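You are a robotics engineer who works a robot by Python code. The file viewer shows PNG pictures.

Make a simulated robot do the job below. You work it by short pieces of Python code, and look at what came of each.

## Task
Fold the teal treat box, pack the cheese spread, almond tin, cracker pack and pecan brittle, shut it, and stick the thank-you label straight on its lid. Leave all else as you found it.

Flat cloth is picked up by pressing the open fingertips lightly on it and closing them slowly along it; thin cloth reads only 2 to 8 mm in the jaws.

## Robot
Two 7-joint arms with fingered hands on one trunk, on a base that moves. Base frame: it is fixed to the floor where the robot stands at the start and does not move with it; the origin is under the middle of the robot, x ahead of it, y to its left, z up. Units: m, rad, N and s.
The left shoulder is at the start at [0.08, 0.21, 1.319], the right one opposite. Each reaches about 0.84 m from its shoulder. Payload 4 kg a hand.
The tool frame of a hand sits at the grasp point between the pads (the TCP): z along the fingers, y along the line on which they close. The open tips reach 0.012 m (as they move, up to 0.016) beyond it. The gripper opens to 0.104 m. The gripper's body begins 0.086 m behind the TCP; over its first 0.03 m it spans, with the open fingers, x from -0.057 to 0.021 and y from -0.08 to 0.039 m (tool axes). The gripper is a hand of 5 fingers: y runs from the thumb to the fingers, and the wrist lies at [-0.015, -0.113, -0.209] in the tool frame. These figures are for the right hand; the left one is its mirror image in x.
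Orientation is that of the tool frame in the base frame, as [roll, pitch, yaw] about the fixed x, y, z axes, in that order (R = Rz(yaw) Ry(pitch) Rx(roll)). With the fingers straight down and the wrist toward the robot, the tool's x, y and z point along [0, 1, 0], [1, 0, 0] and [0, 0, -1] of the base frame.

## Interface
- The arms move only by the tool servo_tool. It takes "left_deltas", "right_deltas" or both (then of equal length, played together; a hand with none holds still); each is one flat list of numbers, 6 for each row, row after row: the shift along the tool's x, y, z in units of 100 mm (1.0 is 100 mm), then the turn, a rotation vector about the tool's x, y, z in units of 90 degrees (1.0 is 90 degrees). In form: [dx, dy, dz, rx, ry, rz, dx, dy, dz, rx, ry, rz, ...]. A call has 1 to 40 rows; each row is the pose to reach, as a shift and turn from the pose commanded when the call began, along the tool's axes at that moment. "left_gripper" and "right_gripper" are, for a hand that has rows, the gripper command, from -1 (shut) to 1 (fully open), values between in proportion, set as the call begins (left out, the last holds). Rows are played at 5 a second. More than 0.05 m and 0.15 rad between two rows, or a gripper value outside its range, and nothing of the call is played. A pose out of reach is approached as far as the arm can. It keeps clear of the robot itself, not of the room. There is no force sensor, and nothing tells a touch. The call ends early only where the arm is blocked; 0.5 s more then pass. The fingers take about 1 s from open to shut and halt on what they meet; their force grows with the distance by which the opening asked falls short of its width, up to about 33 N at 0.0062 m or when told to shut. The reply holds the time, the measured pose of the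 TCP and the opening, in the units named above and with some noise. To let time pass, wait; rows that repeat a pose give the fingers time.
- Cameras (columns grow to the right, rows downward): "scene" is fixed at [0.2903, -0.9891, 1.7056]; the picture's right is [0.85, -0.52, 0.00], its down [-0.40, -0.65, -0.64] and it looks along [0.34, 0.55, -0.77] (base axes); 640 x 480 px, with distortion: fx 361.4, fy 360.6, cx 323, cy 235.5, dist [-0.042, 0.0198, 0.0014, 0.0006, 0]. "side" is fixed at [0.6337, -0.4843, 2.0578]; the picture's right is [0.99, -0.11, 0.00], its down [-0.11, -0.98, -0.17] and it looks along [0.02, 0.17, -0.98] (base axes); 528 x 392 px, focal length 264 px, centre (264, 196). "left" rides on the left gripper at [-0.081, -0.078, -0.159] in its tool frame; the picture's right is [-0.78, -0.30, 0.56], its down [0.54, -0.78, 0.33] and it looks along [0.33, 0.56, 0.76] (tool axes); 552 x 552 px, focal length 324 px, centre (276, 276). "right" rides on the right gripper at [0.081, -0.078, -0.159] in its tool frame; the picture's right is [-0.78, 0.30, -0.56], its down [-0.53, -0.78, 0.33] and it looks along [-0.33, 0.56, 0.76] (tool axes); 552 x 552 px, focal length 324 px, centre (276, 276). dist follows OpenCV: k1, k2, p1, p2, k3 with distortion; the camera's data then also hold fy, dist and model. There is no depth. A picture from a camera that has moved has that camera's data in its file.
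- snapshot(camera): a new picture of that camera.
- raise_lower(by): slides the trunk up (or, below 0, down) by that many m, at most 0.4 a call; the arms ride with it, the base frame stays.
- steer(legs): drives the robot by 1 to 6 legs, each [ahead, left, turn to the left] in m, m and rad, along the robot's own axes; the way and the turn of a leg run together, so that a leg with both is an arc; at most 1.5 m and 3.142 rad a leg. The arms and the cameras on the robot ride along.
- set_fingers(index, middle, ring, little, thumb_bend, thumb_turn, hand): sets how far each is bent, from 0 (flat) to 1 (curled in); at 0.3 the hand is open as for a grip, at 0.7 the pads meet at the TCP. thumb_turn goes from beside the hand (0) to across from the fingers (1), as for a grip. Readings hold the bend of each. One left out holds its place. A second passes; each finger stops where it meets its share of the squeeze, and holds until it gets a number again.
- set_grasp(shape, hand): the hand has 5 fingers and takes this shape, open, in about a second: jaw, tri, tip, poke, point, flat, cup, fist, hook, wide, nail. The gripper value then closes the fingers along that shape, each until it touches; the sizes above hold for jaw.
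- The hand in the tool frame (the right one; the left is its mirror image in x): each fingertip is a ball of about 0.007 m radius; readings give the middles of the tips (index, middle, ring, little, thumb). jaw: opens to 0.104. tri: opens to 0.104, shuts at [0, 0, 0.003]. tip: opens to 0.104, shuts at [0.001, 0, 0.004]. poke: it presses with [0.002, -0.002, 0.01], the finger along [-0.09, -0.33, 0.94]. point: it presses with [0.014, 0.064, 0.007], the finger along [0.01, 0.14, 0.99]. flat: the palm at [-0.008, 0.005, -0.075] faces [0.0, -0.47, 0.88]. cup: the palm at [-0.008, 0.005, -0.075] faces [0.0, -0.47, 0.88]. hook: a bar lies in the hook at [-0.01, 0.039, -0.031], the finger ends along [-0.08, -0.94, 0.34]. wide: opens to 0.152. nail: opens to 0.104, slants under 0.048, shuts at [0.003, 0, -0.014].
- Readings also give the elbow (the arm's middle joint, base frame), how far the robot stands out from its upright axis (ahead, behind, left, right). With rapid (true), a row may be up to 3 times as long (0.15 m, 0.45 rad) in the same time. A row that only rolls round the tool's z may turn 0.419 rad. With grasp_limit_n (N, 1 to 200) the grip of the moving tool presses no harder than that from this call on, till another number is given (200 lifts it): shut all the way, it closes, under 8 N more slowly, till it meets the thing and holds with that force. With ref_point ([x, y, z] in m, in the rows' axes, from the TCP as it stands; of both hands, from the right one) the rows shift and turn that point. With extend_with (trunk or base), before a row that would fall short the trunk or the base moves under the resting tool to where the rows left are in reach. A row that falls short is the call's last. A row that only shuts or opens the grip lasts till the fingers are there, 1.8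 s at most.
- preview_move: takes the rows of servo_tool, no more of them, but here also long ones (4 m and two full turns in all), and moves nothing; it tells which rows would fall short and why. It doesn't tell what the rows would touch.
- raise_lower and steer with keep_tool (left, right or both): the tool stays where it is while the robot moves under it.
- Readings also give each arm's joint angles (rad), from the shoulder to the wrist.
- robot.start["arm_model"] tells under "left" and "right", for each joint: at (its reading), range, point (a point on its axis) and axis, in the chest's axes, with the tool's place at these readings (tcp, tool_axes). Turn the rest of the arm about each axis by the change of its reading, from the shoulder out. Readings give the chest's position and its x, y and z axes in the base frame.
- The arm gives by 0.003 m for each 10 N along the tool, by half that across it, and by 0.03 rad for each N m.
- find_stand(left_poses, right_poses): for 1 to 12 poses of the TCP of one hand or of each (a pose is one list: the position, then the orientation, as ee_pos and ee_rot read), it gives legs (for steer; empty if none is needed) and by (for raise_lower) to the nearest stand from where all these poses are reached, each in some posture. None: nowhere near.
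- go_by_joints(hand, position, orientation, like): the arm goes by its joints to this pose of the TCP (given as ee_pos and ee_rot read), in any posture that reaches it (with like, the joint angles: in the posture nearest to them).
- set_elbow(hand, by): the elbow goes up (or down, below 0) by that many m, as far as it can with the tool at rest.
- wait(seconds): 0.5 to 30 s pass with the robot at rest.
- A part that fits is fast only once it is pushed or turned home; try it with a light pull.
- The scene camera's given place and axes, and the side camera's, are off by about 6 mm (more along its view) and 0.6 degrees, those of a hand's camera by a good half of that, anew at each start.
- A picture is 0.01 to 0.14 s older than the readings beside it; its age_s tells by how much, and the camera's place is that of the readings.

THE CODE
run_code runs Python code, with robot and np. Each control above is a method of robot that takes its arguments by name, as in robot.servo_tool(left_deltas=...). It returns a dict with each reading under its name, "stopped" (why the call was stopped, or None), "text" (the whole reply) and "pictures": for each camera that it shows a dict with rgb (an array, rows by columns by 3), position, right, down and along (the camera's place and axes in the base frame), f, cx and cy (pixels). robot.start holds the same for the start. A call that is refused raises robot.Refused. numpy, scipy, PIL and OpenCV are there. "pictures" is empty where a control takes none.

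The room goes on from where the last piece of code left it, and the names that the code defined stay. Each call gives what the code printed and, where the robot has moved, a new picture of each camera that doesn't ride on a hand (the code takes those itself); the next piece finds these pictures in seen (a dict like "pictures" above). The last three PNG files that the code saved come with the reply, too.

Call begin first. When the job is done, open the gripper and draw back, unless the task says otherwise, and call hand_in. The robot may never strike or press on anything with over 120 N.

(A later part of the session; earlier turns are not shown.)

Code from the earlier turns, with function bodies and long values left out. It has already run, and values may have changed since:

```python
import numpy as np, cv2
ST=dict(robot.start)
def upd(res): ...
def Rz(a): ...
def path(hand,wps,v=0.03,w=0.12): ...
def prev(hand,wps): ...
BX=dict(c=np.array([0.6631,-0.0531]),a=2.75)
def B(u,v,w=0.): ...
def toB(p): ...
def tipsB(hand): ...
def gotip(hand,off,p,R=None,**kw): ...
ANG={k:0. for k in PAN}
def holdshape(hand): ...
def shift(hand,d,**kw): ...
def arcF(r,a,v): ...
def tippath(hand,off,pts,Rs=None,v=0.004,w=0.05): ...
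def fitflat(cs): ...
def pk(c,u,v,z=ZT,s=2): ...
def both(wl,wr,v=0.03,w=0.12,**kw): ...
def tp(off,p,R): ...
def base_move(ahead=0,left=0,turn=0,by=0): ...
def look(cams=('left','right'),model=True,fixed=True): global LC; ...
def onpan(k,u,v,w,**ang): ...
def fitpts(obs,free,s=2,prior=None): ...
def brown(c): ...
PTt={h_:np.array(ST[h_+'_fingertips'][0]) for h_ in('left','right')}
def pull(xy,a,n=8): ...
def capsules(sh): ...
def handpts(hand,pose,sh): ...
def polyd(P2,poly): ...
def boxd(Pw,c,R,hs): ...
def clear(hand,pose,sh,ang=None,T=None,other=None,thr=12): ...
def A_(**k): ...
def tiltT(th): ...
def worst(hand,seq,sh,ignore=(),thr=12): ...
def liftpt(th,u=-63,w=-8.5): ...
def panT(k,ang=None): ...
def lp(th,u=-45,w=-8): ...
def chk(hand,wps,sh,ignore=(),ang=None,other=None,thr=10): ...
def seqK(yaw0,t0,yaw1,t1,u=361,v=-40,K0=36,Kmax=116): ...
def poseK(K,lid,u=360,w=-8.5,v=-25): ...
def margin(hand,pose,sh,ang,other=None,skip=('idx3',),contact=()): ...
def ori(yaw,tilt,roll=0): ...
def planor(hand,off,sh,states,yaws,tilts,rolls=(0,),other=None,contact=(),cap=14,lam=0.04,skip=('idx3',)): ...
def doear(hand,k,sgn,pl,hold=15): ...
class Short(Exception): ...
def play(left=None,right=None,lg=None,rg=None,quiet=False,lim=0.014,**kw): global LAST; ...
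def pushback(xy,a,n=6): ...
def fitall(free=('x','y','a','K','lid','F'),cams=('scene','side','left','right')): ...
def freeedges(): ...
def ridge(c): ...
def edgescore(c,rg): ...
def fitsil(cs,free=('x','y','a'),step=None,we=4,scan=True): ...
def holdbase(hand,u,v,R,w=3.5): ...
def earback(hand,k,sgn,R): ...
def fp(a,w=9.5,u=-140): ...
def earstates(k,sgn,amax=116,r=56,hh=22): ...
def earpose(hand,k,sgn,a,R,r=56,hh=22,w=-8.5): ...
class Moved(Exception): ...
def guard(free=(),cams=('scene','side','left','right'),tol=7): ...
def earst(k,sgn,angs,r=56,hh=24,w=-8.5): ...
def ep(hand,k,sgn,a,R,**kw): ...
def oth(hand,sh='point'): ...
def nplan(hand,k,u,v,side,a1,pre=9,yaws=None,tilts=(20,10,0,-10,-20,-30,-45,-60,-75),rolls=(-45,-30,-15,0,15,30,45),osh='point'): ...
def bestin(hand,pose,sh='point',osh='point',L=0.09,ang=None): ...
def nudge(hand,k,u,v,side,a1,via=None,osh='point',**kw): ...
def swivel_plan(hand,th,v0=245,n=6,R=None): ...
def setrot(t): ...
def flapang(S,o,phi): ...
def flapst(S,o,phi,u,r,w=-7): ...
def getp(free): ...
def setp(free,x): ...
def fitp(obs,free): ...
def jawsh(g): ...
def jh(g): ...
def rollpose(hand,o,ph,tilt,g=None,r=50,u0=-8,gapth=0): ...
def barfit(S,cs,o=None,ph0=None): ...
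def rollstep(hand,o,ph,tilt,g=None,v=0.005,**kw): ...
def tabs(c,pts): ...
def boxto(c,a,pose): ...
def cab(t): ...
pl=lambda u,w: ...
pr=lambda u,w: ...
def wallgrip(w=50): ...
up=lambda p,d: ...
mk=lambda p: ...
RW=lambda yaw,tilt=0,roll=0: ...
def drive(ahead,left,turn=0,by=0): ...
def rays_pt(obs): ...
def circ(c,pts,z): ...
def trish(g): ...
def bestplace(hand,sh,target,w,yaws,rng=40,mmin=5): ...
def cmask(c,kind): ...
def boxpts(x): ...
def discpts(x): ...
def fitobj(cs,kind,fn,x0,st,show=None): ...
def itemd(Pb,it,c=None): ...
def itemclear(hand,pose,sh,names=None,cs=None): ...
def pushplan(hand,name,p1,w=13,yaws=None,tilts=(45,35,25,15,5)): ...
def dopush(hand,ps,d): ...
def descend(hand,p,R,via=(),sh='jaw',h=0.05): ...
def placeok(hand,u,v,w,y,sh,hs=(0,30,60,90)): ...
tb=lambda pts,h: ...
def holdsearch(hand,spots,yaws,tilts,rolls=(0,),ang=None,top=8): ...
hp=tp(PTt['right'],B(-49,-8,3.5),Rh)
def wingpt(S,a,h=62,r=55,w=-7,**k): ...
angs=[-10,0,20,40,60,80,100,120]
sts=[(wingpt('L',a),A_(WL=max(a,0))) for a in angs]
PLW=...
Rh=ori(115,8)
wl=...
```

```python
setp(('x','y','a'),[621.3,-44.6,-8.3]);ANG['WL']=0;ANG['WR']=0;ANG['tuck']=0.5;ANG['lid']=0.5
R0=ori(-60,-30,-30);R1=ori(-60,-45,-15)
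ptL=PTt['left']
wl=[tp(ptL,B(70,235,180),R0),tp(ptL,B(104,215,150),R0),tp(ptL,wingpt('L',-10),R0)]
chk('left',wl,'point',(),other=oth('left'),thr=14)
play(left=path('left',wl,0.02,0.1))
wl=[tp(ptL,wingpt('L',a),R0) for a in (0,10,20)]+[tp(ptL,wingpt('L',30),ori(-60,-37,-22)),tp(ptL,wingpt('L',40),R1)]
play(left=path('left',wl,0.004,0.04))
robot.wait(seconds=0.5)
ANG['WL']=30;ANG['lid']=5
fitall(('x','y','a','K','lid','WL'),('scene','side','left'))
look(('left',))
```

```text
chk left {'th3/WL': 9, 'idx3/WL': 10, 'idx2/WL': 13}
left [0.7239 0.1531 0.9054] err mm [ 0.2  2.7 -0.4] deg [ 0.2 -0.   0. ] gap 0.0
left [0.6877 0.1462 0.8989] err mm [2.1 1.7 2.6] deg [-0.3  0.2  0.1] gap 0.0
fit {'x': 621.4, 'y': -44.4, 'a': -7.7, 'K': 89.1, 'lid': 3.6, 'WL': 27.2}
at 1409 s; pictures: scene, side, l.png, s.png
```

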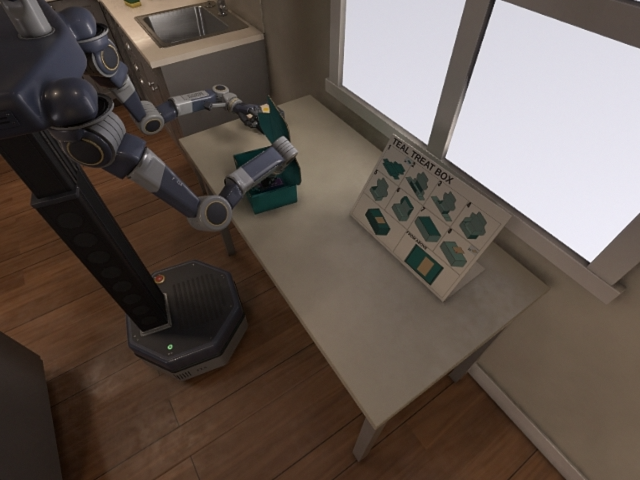

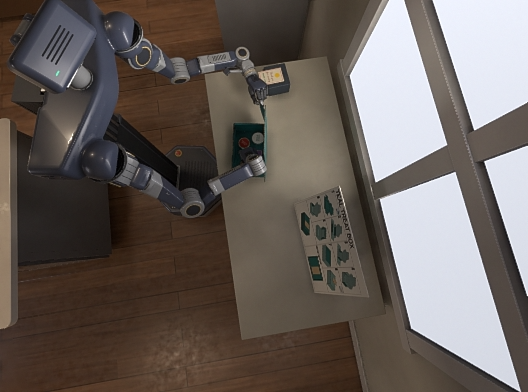

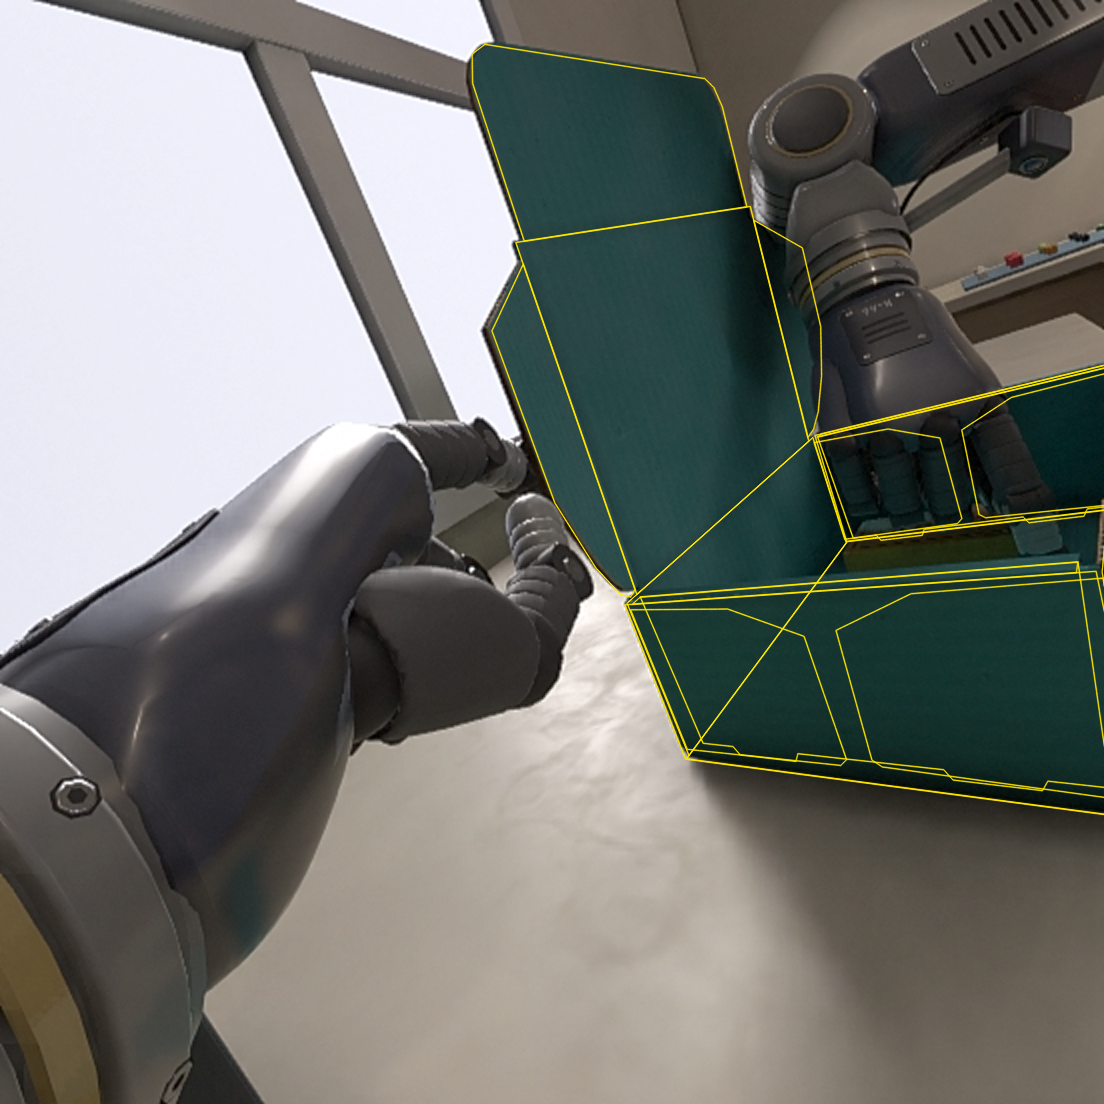

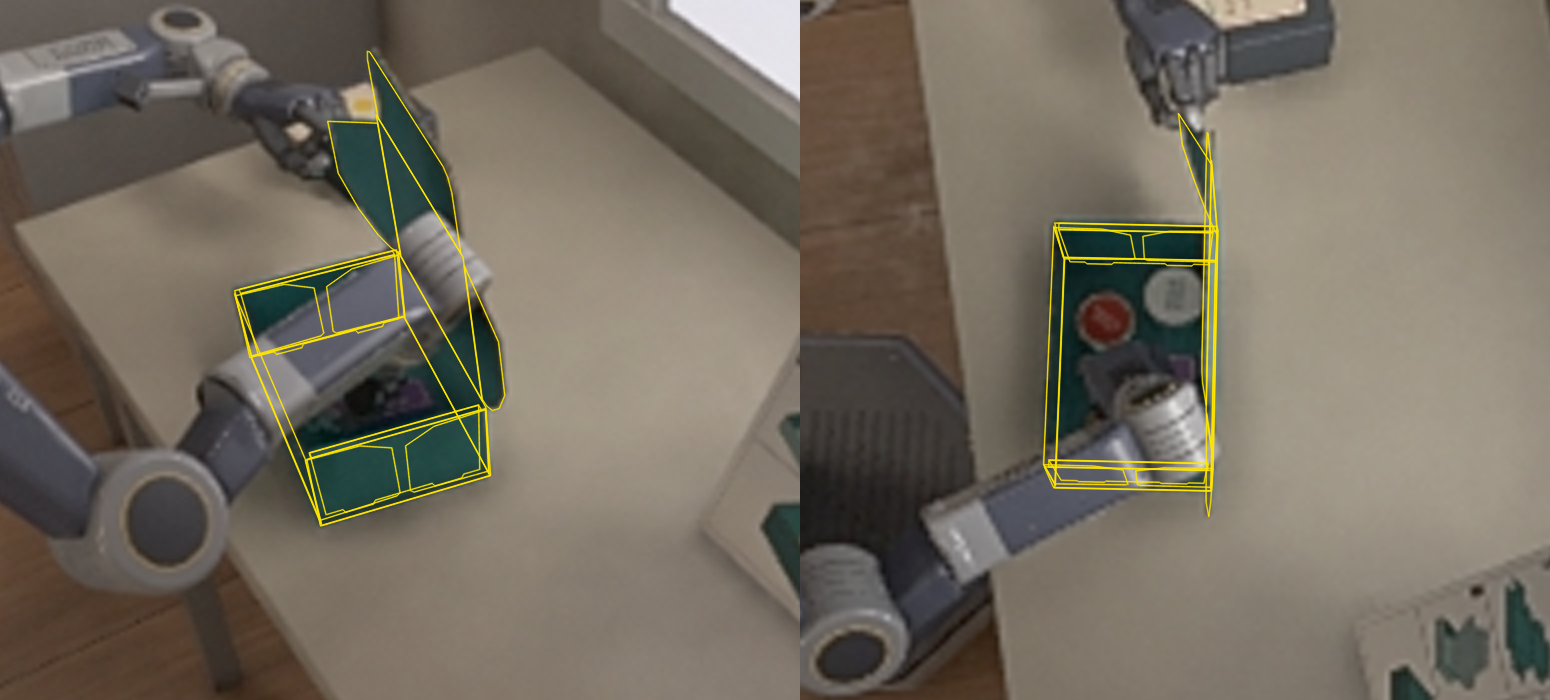

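```python
R,t=panT('WL');print((tipsB('left')[0]-t)@R)
wl=[tp(ptL,wingpt('L',a,r=r),R1) for a,r in ((40,53),(50,54),(60,55),(70,55),(80,55),(90,55))]
chk('left',wl[-1:],'point',(),ang=A_(WL=90),other=oth('left'))
play(left=path('left',wl,0.004,0.04))
robot.wait(seconds=0.5)
ANG['WL']=88
fitall(('x','y','a','K','lid','WL'),('scene','side','left'))
R,t=panT('WL');print((tipsB('left')[0]-t)@R)
look(('left',))
```

```text
[221.7182 161.033   -7.9145]
chk left {'idx3/WL': 0, 'idx2/WL': 7}
left [0.6422 0.1146 0.8924] err mm [-0.3  3.1  0.3] deg [-0.3  0.1 -0.1] gap 0.0
fit {'x': 620.5, 'y': -43.4, 'a': -7.1, 'K': 88.5, 'lid': 3.2, 'WL': 91.1}
[217.7189 164.7764 -10.5237]
at 1414 s; pictures: scene, side, l.png, s.png
```

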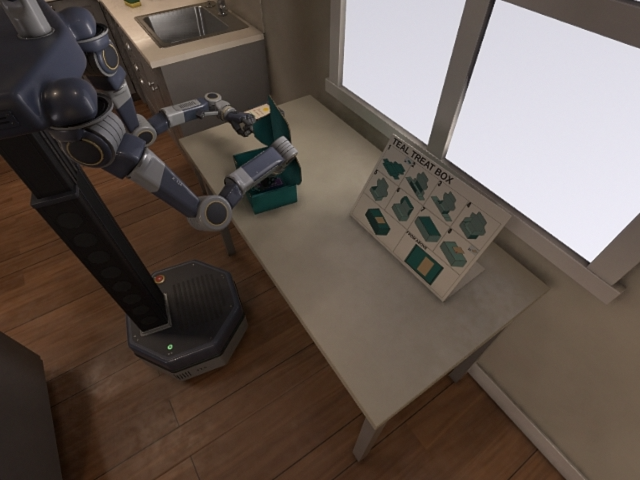

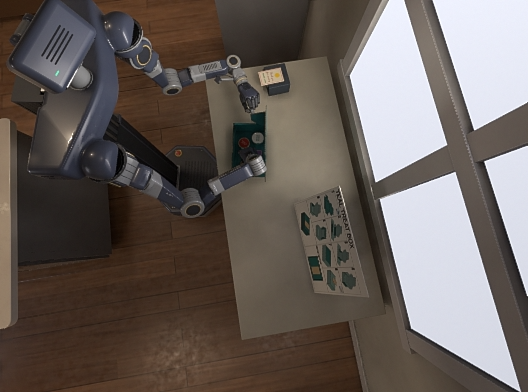

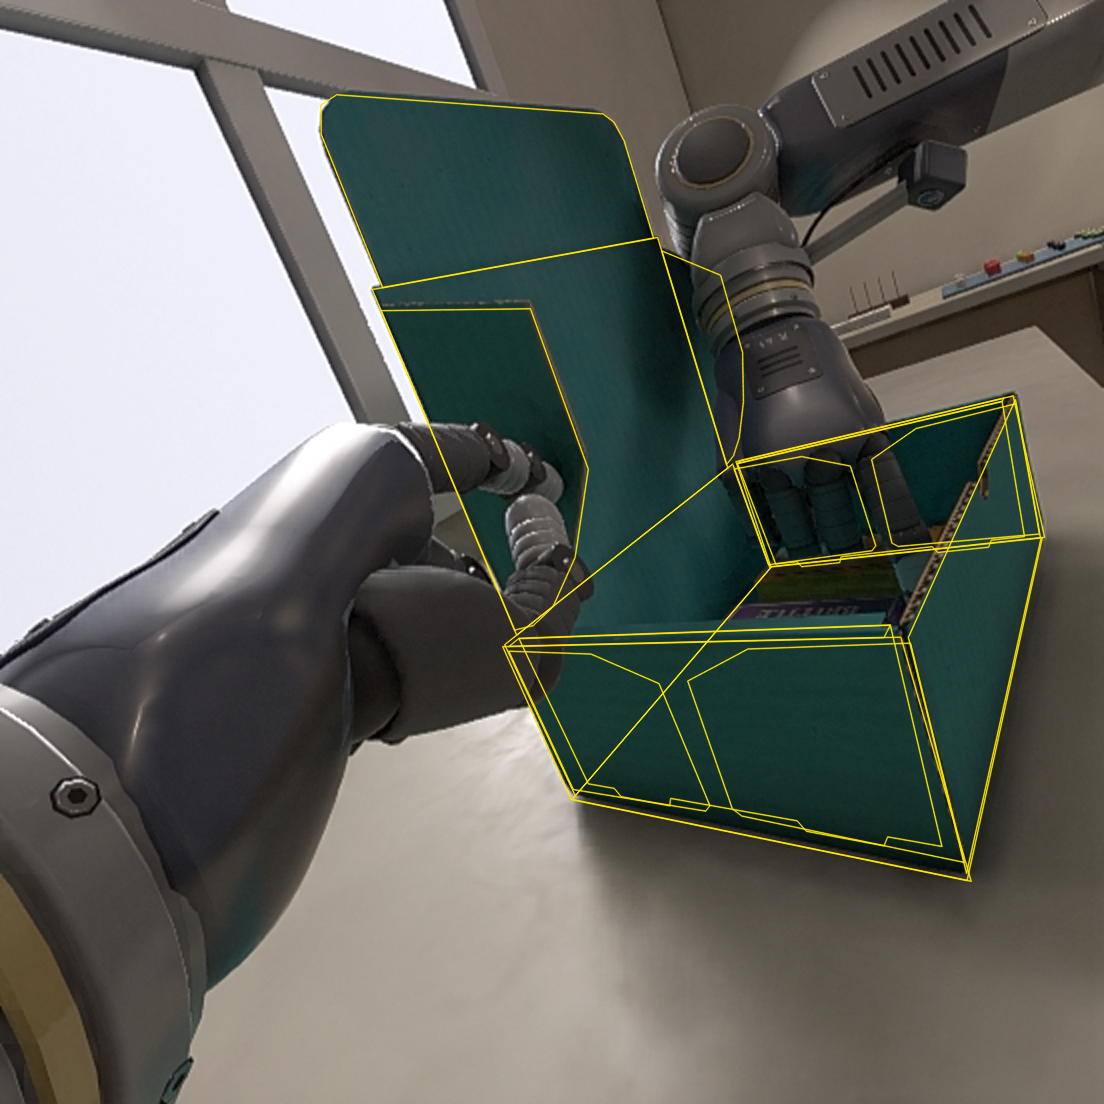

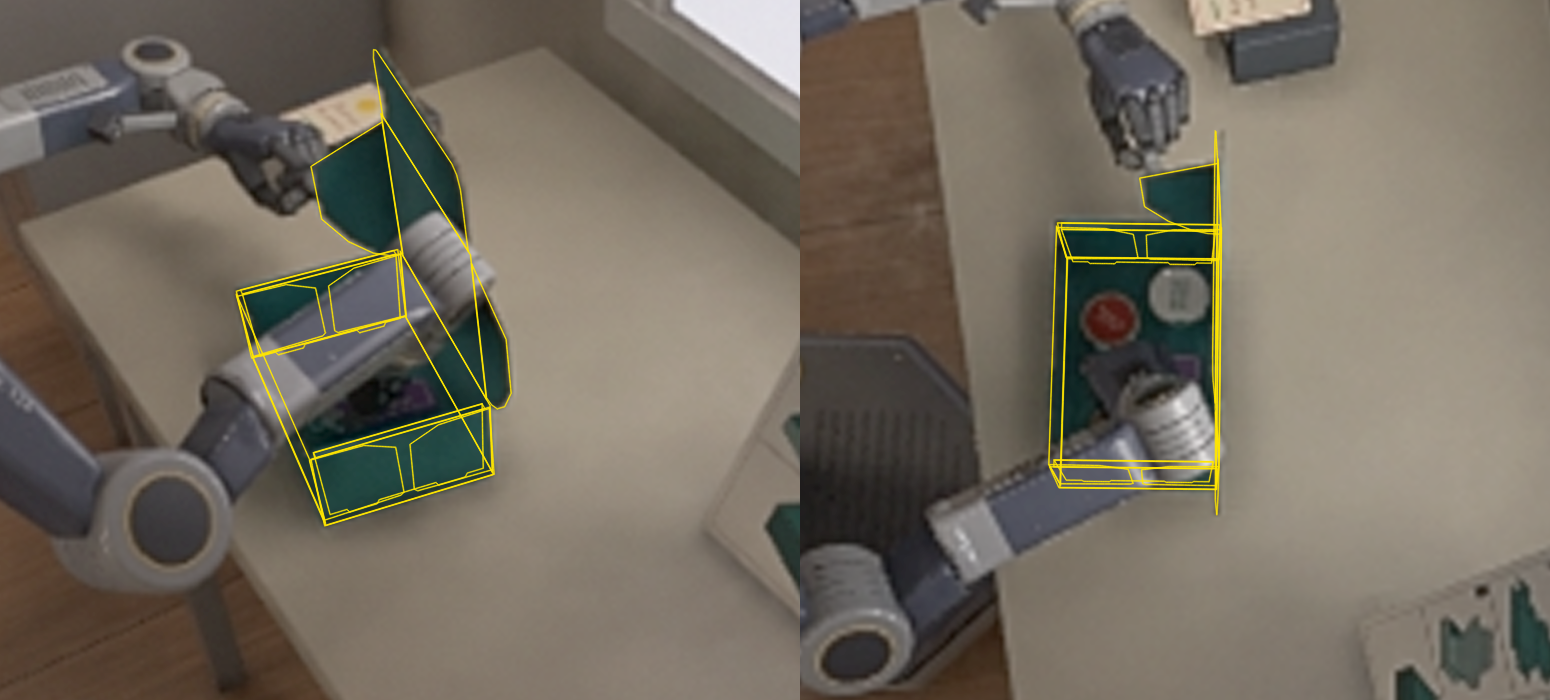

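```python
wl=[tp(ptL,wingpt('L',a,r=r,w=-5),R1) for a,r in ((100,54),(110,53),(120,52))]
print(clear('left',wl[-1],'point',A_(WL=121),other=oth('left'),thr=20))
play(left=path('left',wl,0.004,0.04))
robot.wait(seconds=0.5)
ANG['WL']=118
fitall(('x','y','a','K','lid','WL'),('scene','side','left'))
R,t=panT('WL');print((tipsB('left')[0]-t)@R)
look(('left','right'))
```

```text
{'idx3/WL': -2, 'idx2/WL': 4}
left [0.6454 0.0835 0.8946] err mm [-0.2  0.3  1.3] deg [-0.3  0.   0.1] gap 0.0
fit {'x': 620.0, 'y': -44.4, 'a': -7.3, 'K': 84.6, 'lid': 5.8, 'WL': 108.3}
[218.9043 167.7811   1.5085]
at 1417 s; pictures: scene, side, l.png, r.png, s.png
```

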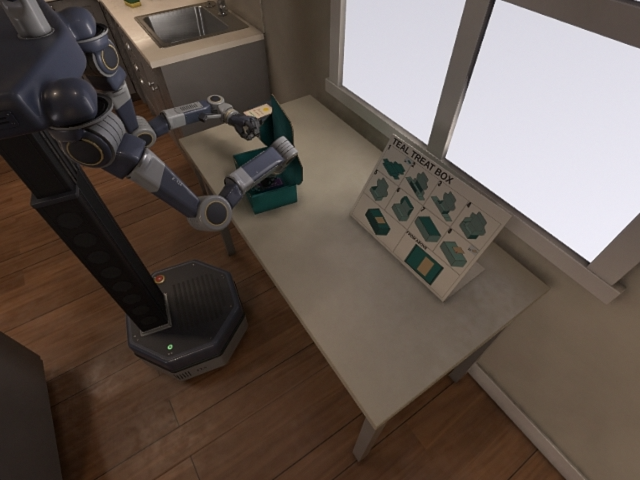

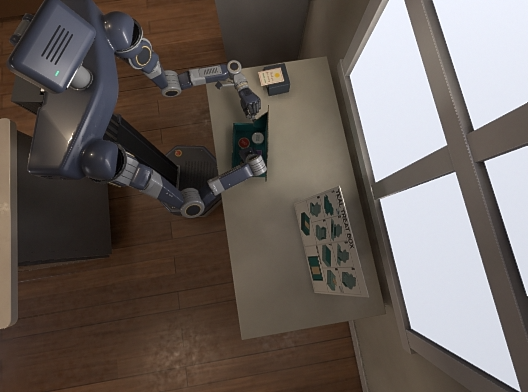

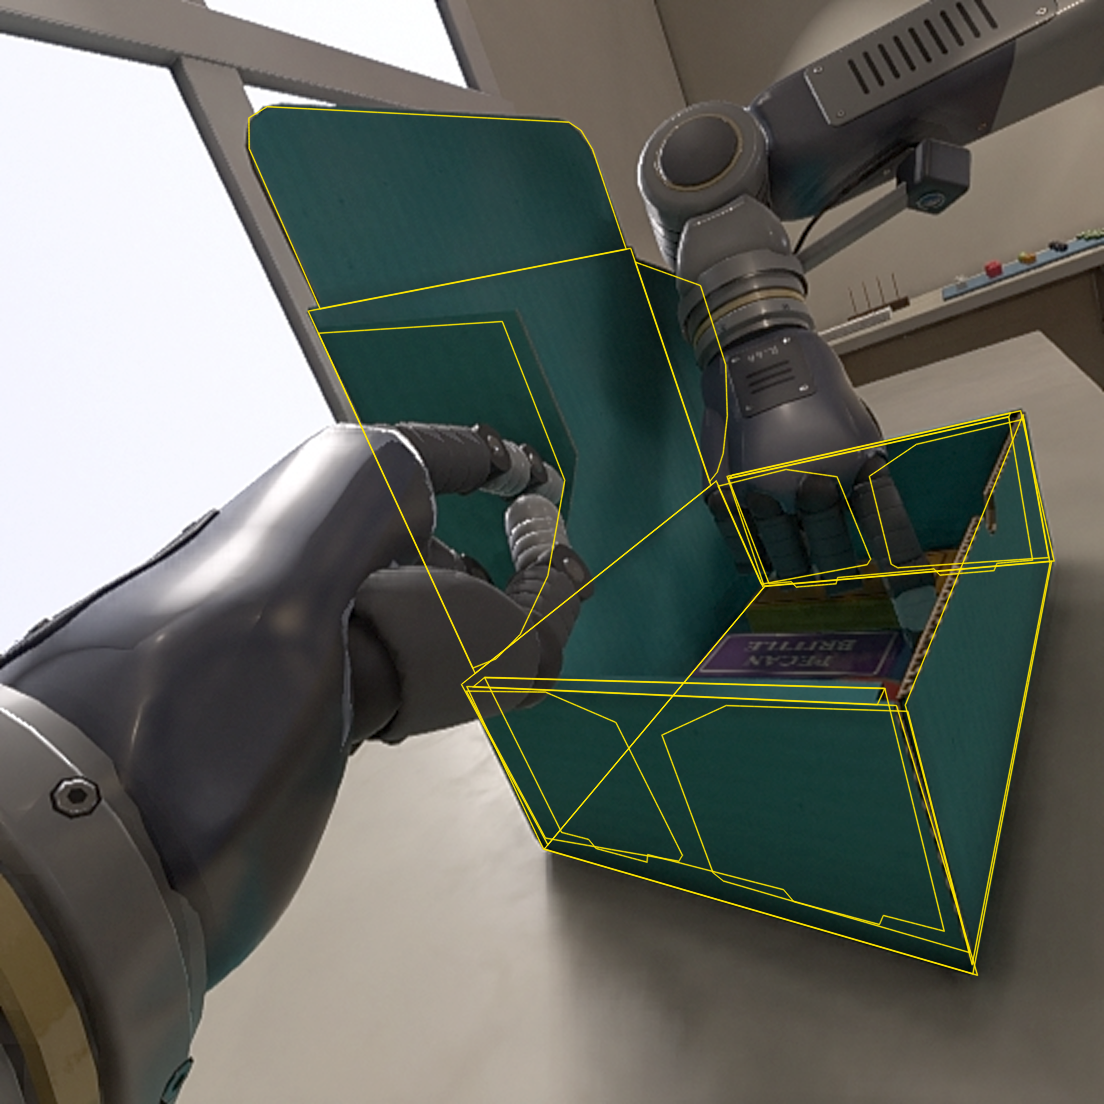

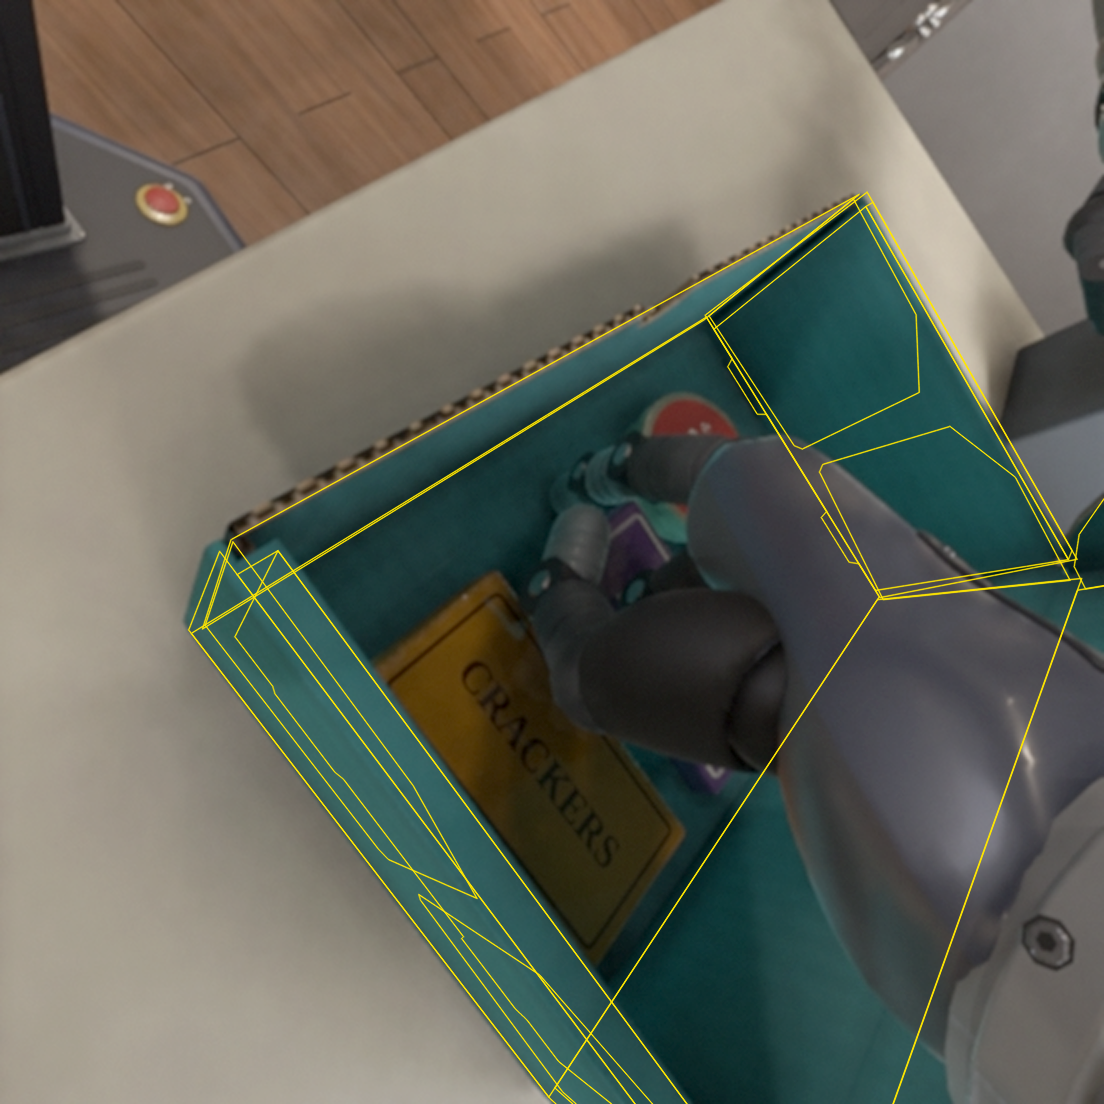

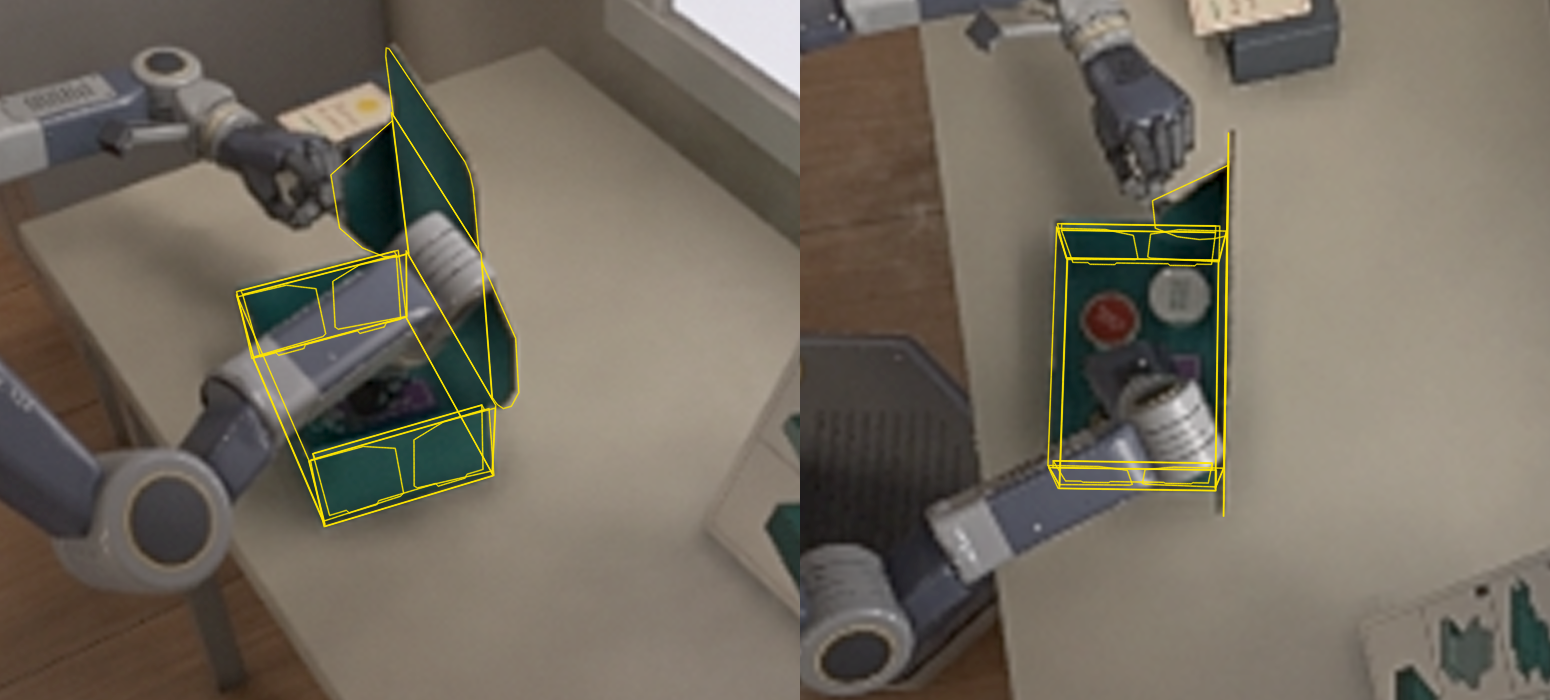

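```python
from scipy.optimize import brentq
def angbytip(hand,k,lo=-20,hi=150,w=-7.5):
    q=tipsB(hand)[0]
    def f(a):
        R,t=panT(k,A_(**{k:a}));return ((q-t)@R)[2]-w
    a0=ANG[k];return brentq(f,a0-35,a0+35)
print(angbytip('left','WL'))
ANG['WL']=angbytip('left','WL')
gotip('left',ptL,wingpt('L',120,r=54,w=-6.5),R1,v=0.003)
print(angbytip('left','WL'))
upd(robot.wait(seconds=15))
wl=[tp(ptL,wingpt('L',a,r=54),R1) for a in (110,100,90,80,70)]
play(left=path('left',wl,0.003,0.04))
gotip('left',ptL,B(0,190,165),R1,v=0.015)
robot.wait(seconds=2)
ANG['WL']=92
fitall(('x','y','a','K','lid','WL'),('scene','side','left'))
look(('left',))
```

```text
117.20383174933596
left [0.649  0.081  0.8951] err mm [-0.7 -0.8  1. ] deg [-0.4 -0.1  0. ] gap 0.0
120.86873184845777
left [0.6582 0.1293 0.8948] err mm [0.1 1.7 0.7] deg [-0.1  0.1 -0.1] gap 0.0961
left [0.6291 0.1894 0.92  ] err mm [-0.3  3.1  1.7] deg [-0.1  0.1 -0.1] gap 0.0961
fit {'x': 621.7, 'y': -45.0, 'a': -7.2, 'K': 85.5, 'lid': 2.8, 'WL': 97.3}
at 1441 s; pictures: scene, side, l.png, s.png
```

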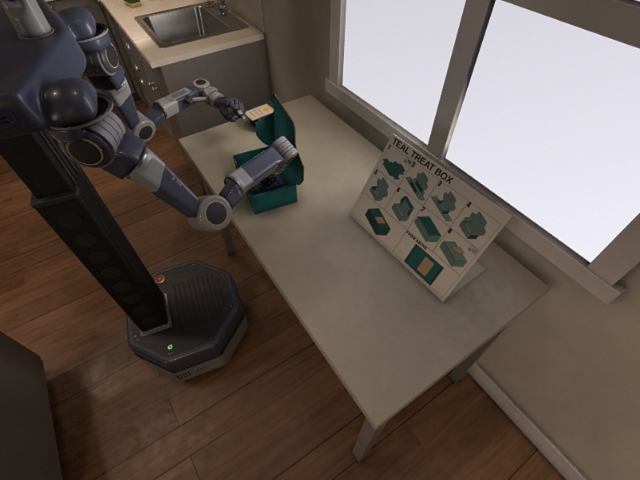

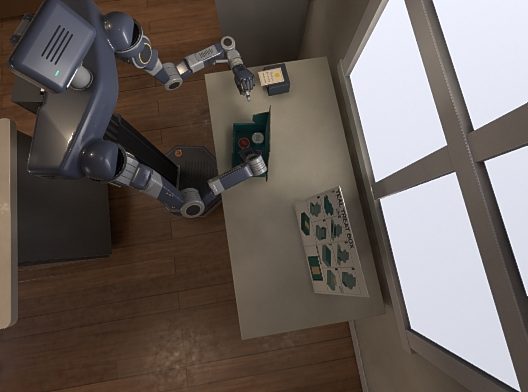

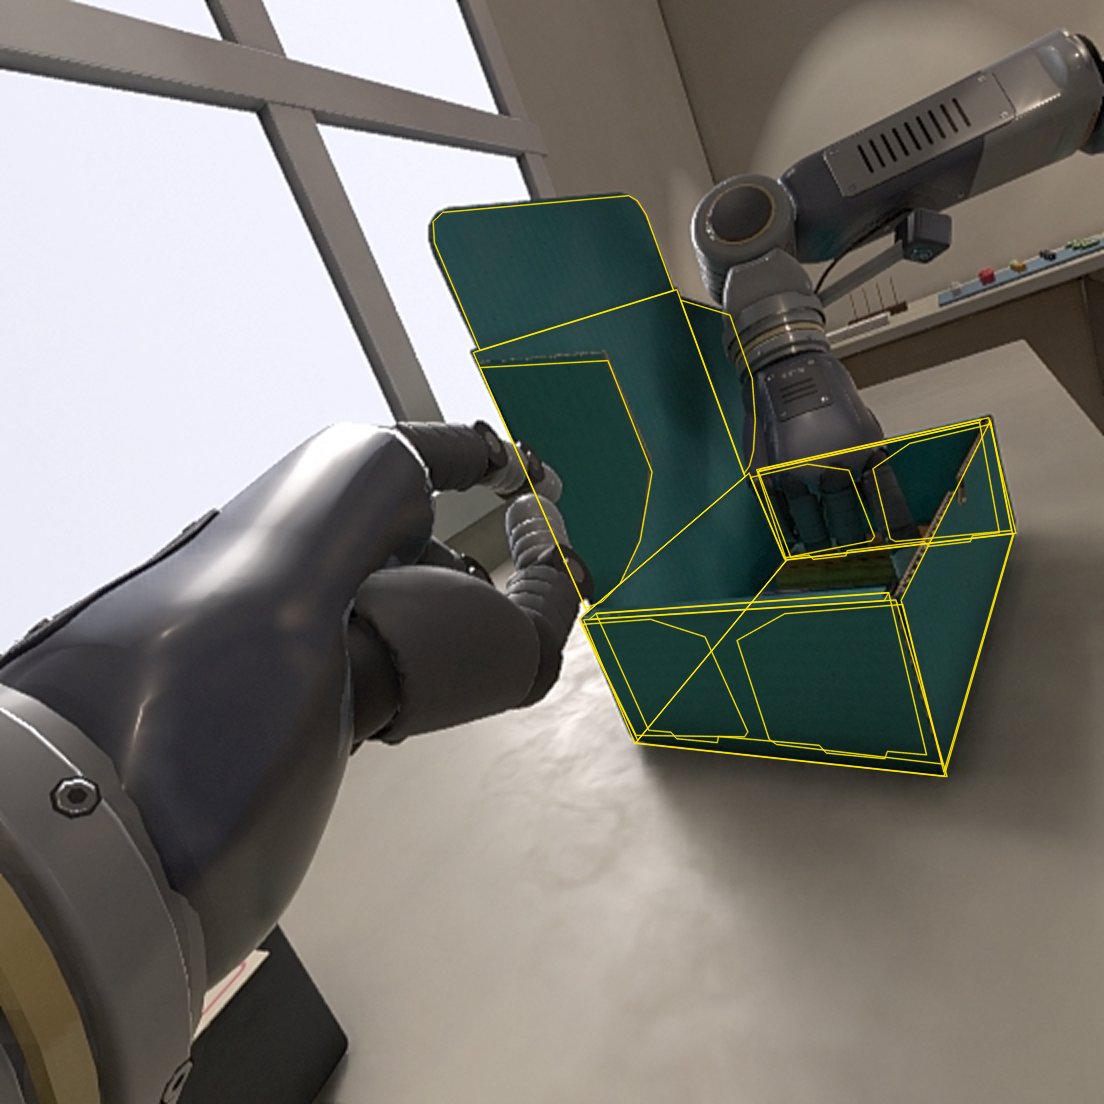

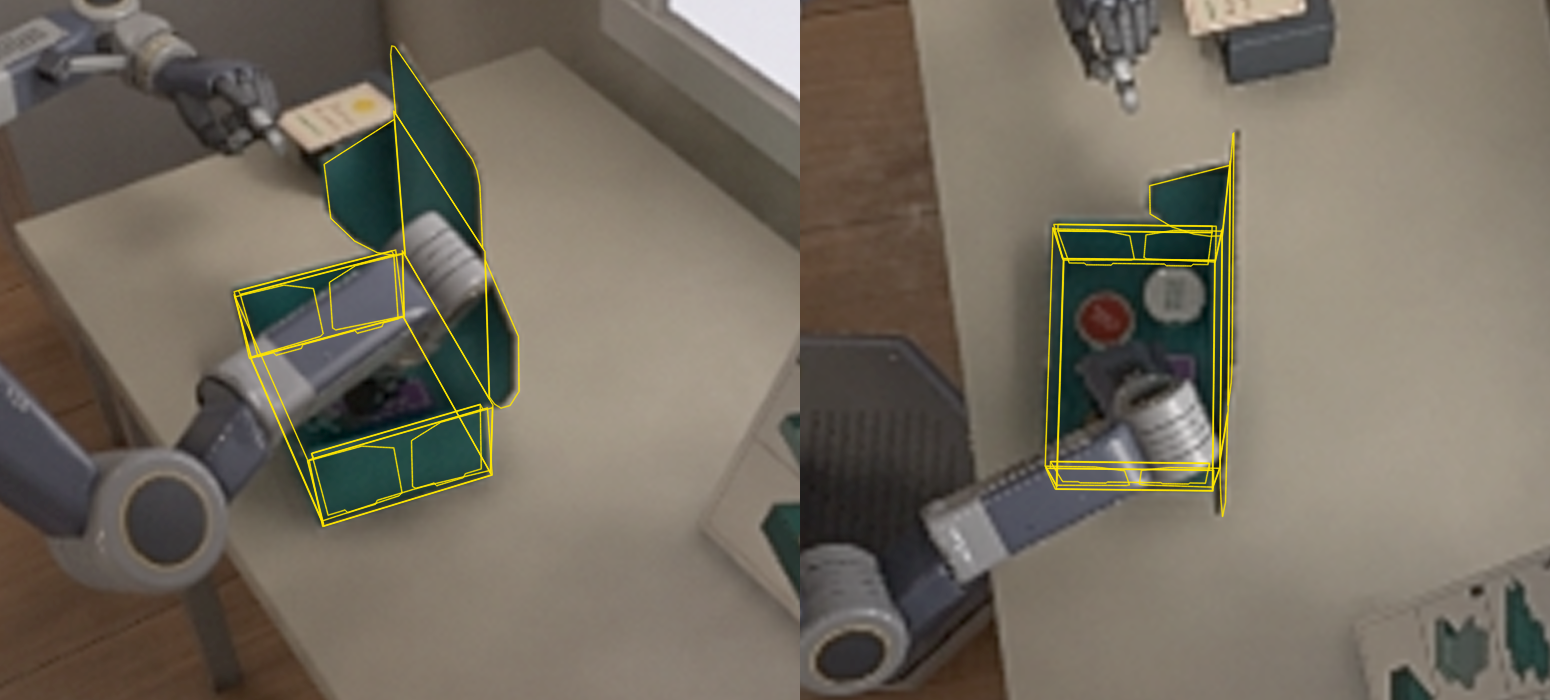

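```python
ptR=PTt['right']
gotip('right',ptR,B(-49,-8,22),v=0.004)
wl=[tp(ptR,B(-49,-8,30),ori(105,8)),tp(ptR,B(-52,-15,130),ori(95,8)),tp(ptR,B(-30,-220,190),ori(60,-15,15))]
chk('right',wl,'point',other=oth('right'))
play(right=path('right',wl,0.02,0.1))
robot.wait(seconds=0.5)
fitall(('x','y','a','K','lid','WL'))
for sp in [(-50,-8),(-52,-30),(35,26),(-35,92)]:
    print(sp,holdsearch('left',[sp],range(-120,1,10),(-15,-5,5,15,25),ang=A_(lid=12),top=3))
look()
```

```text
right [ 0.6035 -0.1012  0.8299] err mm [0.1 1.1 0.1] deg [0.1 0.1 0.1] gap 0.0
chk right {}
right [ 0.5361 -0.3144  0.9707] err mm [ 0.6 -1.1  0.9] deg [ 0.  -0.   0.1] gap 0.0
fit {'x': 620.1, 'y': -42.4, 'a': -7.3, 'K': 85.7, 'lid': 2.2, 'WL': 97.3}
(-50, -8) [(np.float64(13.3), np.float64(13.3), 10.0, -50, -8, -100, 25, 0), (np.float64(7.2), np.float64(7.2), 9.2, -50, -8, -90, 25, 0), (np.float64(4.2), np.float64(4.2), 10.2, -50, -8, -110, 25, 0)]
(-52, -30) [(10.0, np.float64(11.9), 6.0, -52, -30, -100, 25, 0), (np.float64(9.5), np.float64(9.5), 7.7, -52, -30, -100, 15, 0), (np.float64(6.1), np.float64(6.1), 7.7, -52, -30, -110, 25, 0)]
(35, 26) [(8.7, np.float64(9.7), 4.7, 35, 26, -10, 5, 0), (8.2, np.float64(8.7), 4.2, 35, 26, 0, 15, 0), (7.8, np.float64(16.4), 3.8, 35, 26, 0, 5, 0)]
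(-35, 92) []
at 1448 s; pictures: scene, side, l.png, r.png, s.png
```

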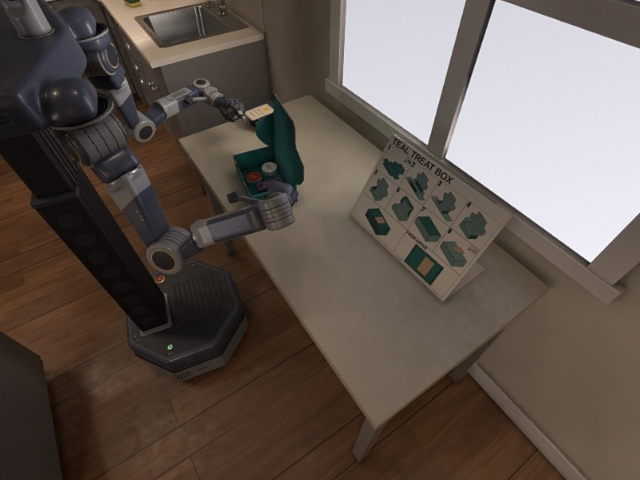

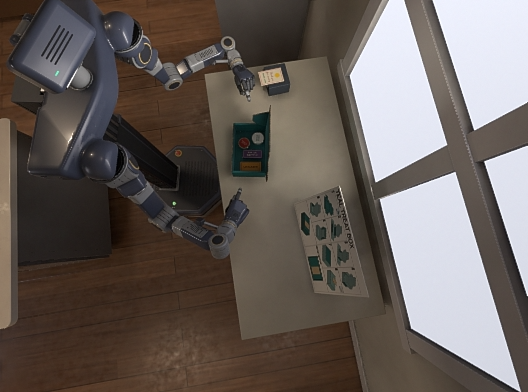

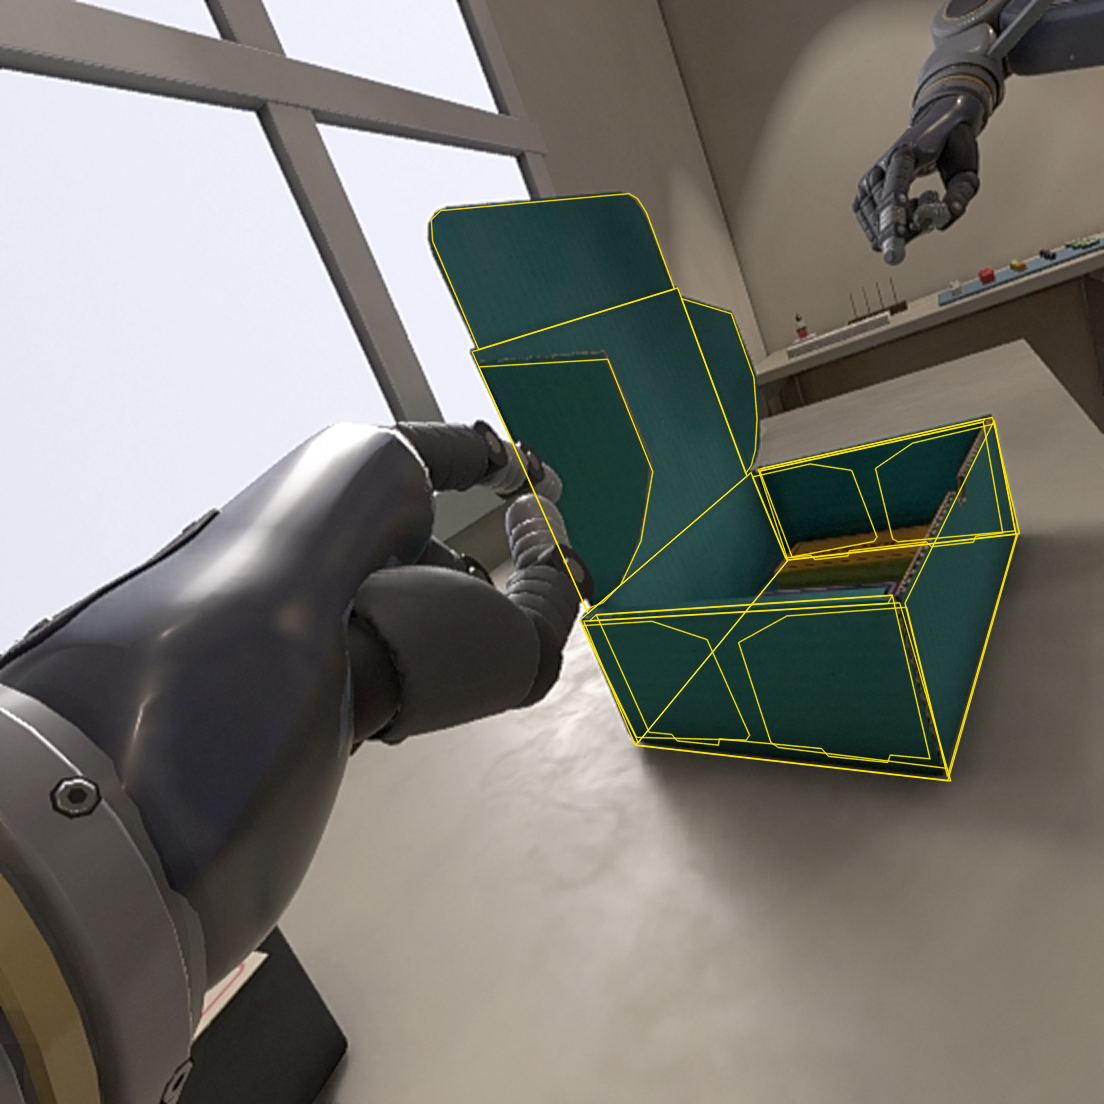

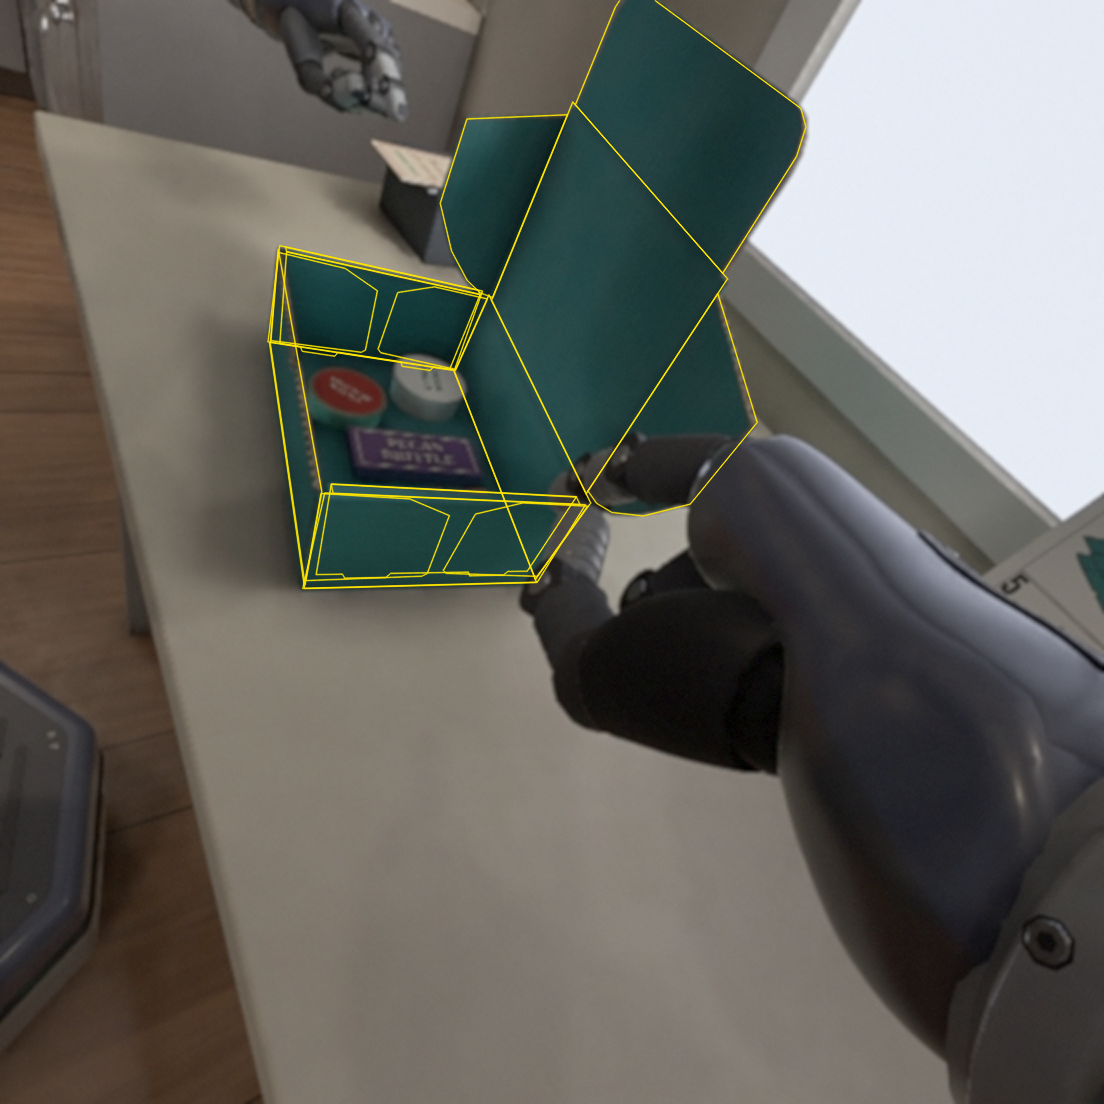

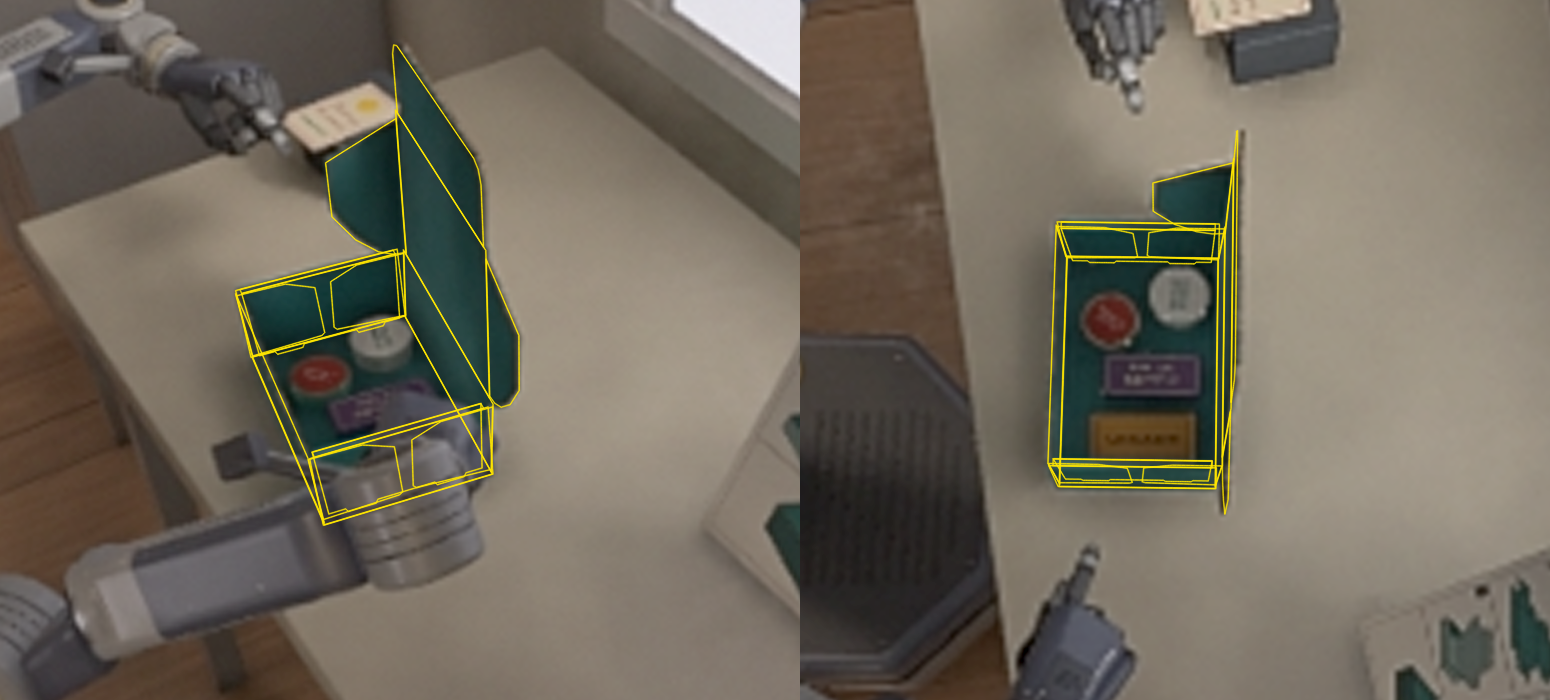

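```python
setp(('x','y','a'),[620.8,-43.7,-7.3])
for y,t in ((-100,25),(-108,25),(-112,22),(-116,25)):
    p=tp(ptL,B(-50,-12,10),ori(y,t))
    print(y,t,{k:v for k,v in clear('left',p,'point',thr=30).items() if k.endswith(('lid','tuck','WL'))},itemclear('left',p,'point',['tin','brittle']))
Rh=ori(-108,25)
wl=[tp(ptL,B(-70,100,170),ori(-70,-10)),tp(ptL,B(-60,-10,140),ori(-90,20)),tp(ptL,B(-50,-12,100),ori(-98,25)),tp(ptL,B(-50,-12,22),ori(-104,25)),tp(ptL,B(-50,-12,18),Rh)]
chk('left',wl,'point',('idx3/base','idx3/table'),other=oth('left'),thr=16)
prev('left',wl)
R0r=ori(60,-30,30);R1r=ori(60,-45,15)
for a,R in ((-10,R0r),(0,R0r),(20,R0r),(40,R1r),(90,R1r),(120,R1r)):
    print(a,clear('right',tp(ptR,wingpt('R',a),R),'point',A_(WR=max(a,0)),other=('left',wl[-1],'point'),thr=25))
```

```text
-100 25 {} {'tin': (23.7, 'th3'), 'brittle': (10.0, 'idx3')}
-108 25 {} {'tin': (23.1, 'th3'), 'brittle': (10.2, 'idx3')}
-112 22 {'collar/WL': 26} {'tin': (21.1, 'th3'), 'brittle': (10.3, 'idx3')}
-116 25 {} {'tin': (22.7, 'th3'), 'brittle': (10.4, 'idx3')}
chk left {'idx2/F': 15, 'idx1/F': 15, 'idx3/F': 16}
every row is in reach
left fingertips at the last pose, as now bent (base frame): [[0.57, -0.049, 0.818], [0.609, -0.023, 0.9], [0.622, -0.03, 0.906], [0.632, -0.036, 0.91], [0.574, -0.031, 0.856]]
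-10 {'th3/WR': 9, 'idx3/WR': 11, 'idx2/WR': 13, 'idx1/WR': 15, 'th2/WR': 24}
0 {'idx3/WR': 1, 'idx2/WR': 4, 'idx1/WR': 9, 'th3/WR': 14}
20 {'idx3/WR': 1, 'idx2/WR': 7, 'idx1/WR': 14, 'th3/WR': 16}
40 {'idx3/WR': 0, 'idx2/WR': 5, 'idx1/WR': 16, 'th3/WR': 19}
90 {'idx3/WR': -1, 'idx2/WR': 7}
120 {'idx3/WR': -2, 'idx2/WR': 5}
at 1448 s; pictures: scene, side
```

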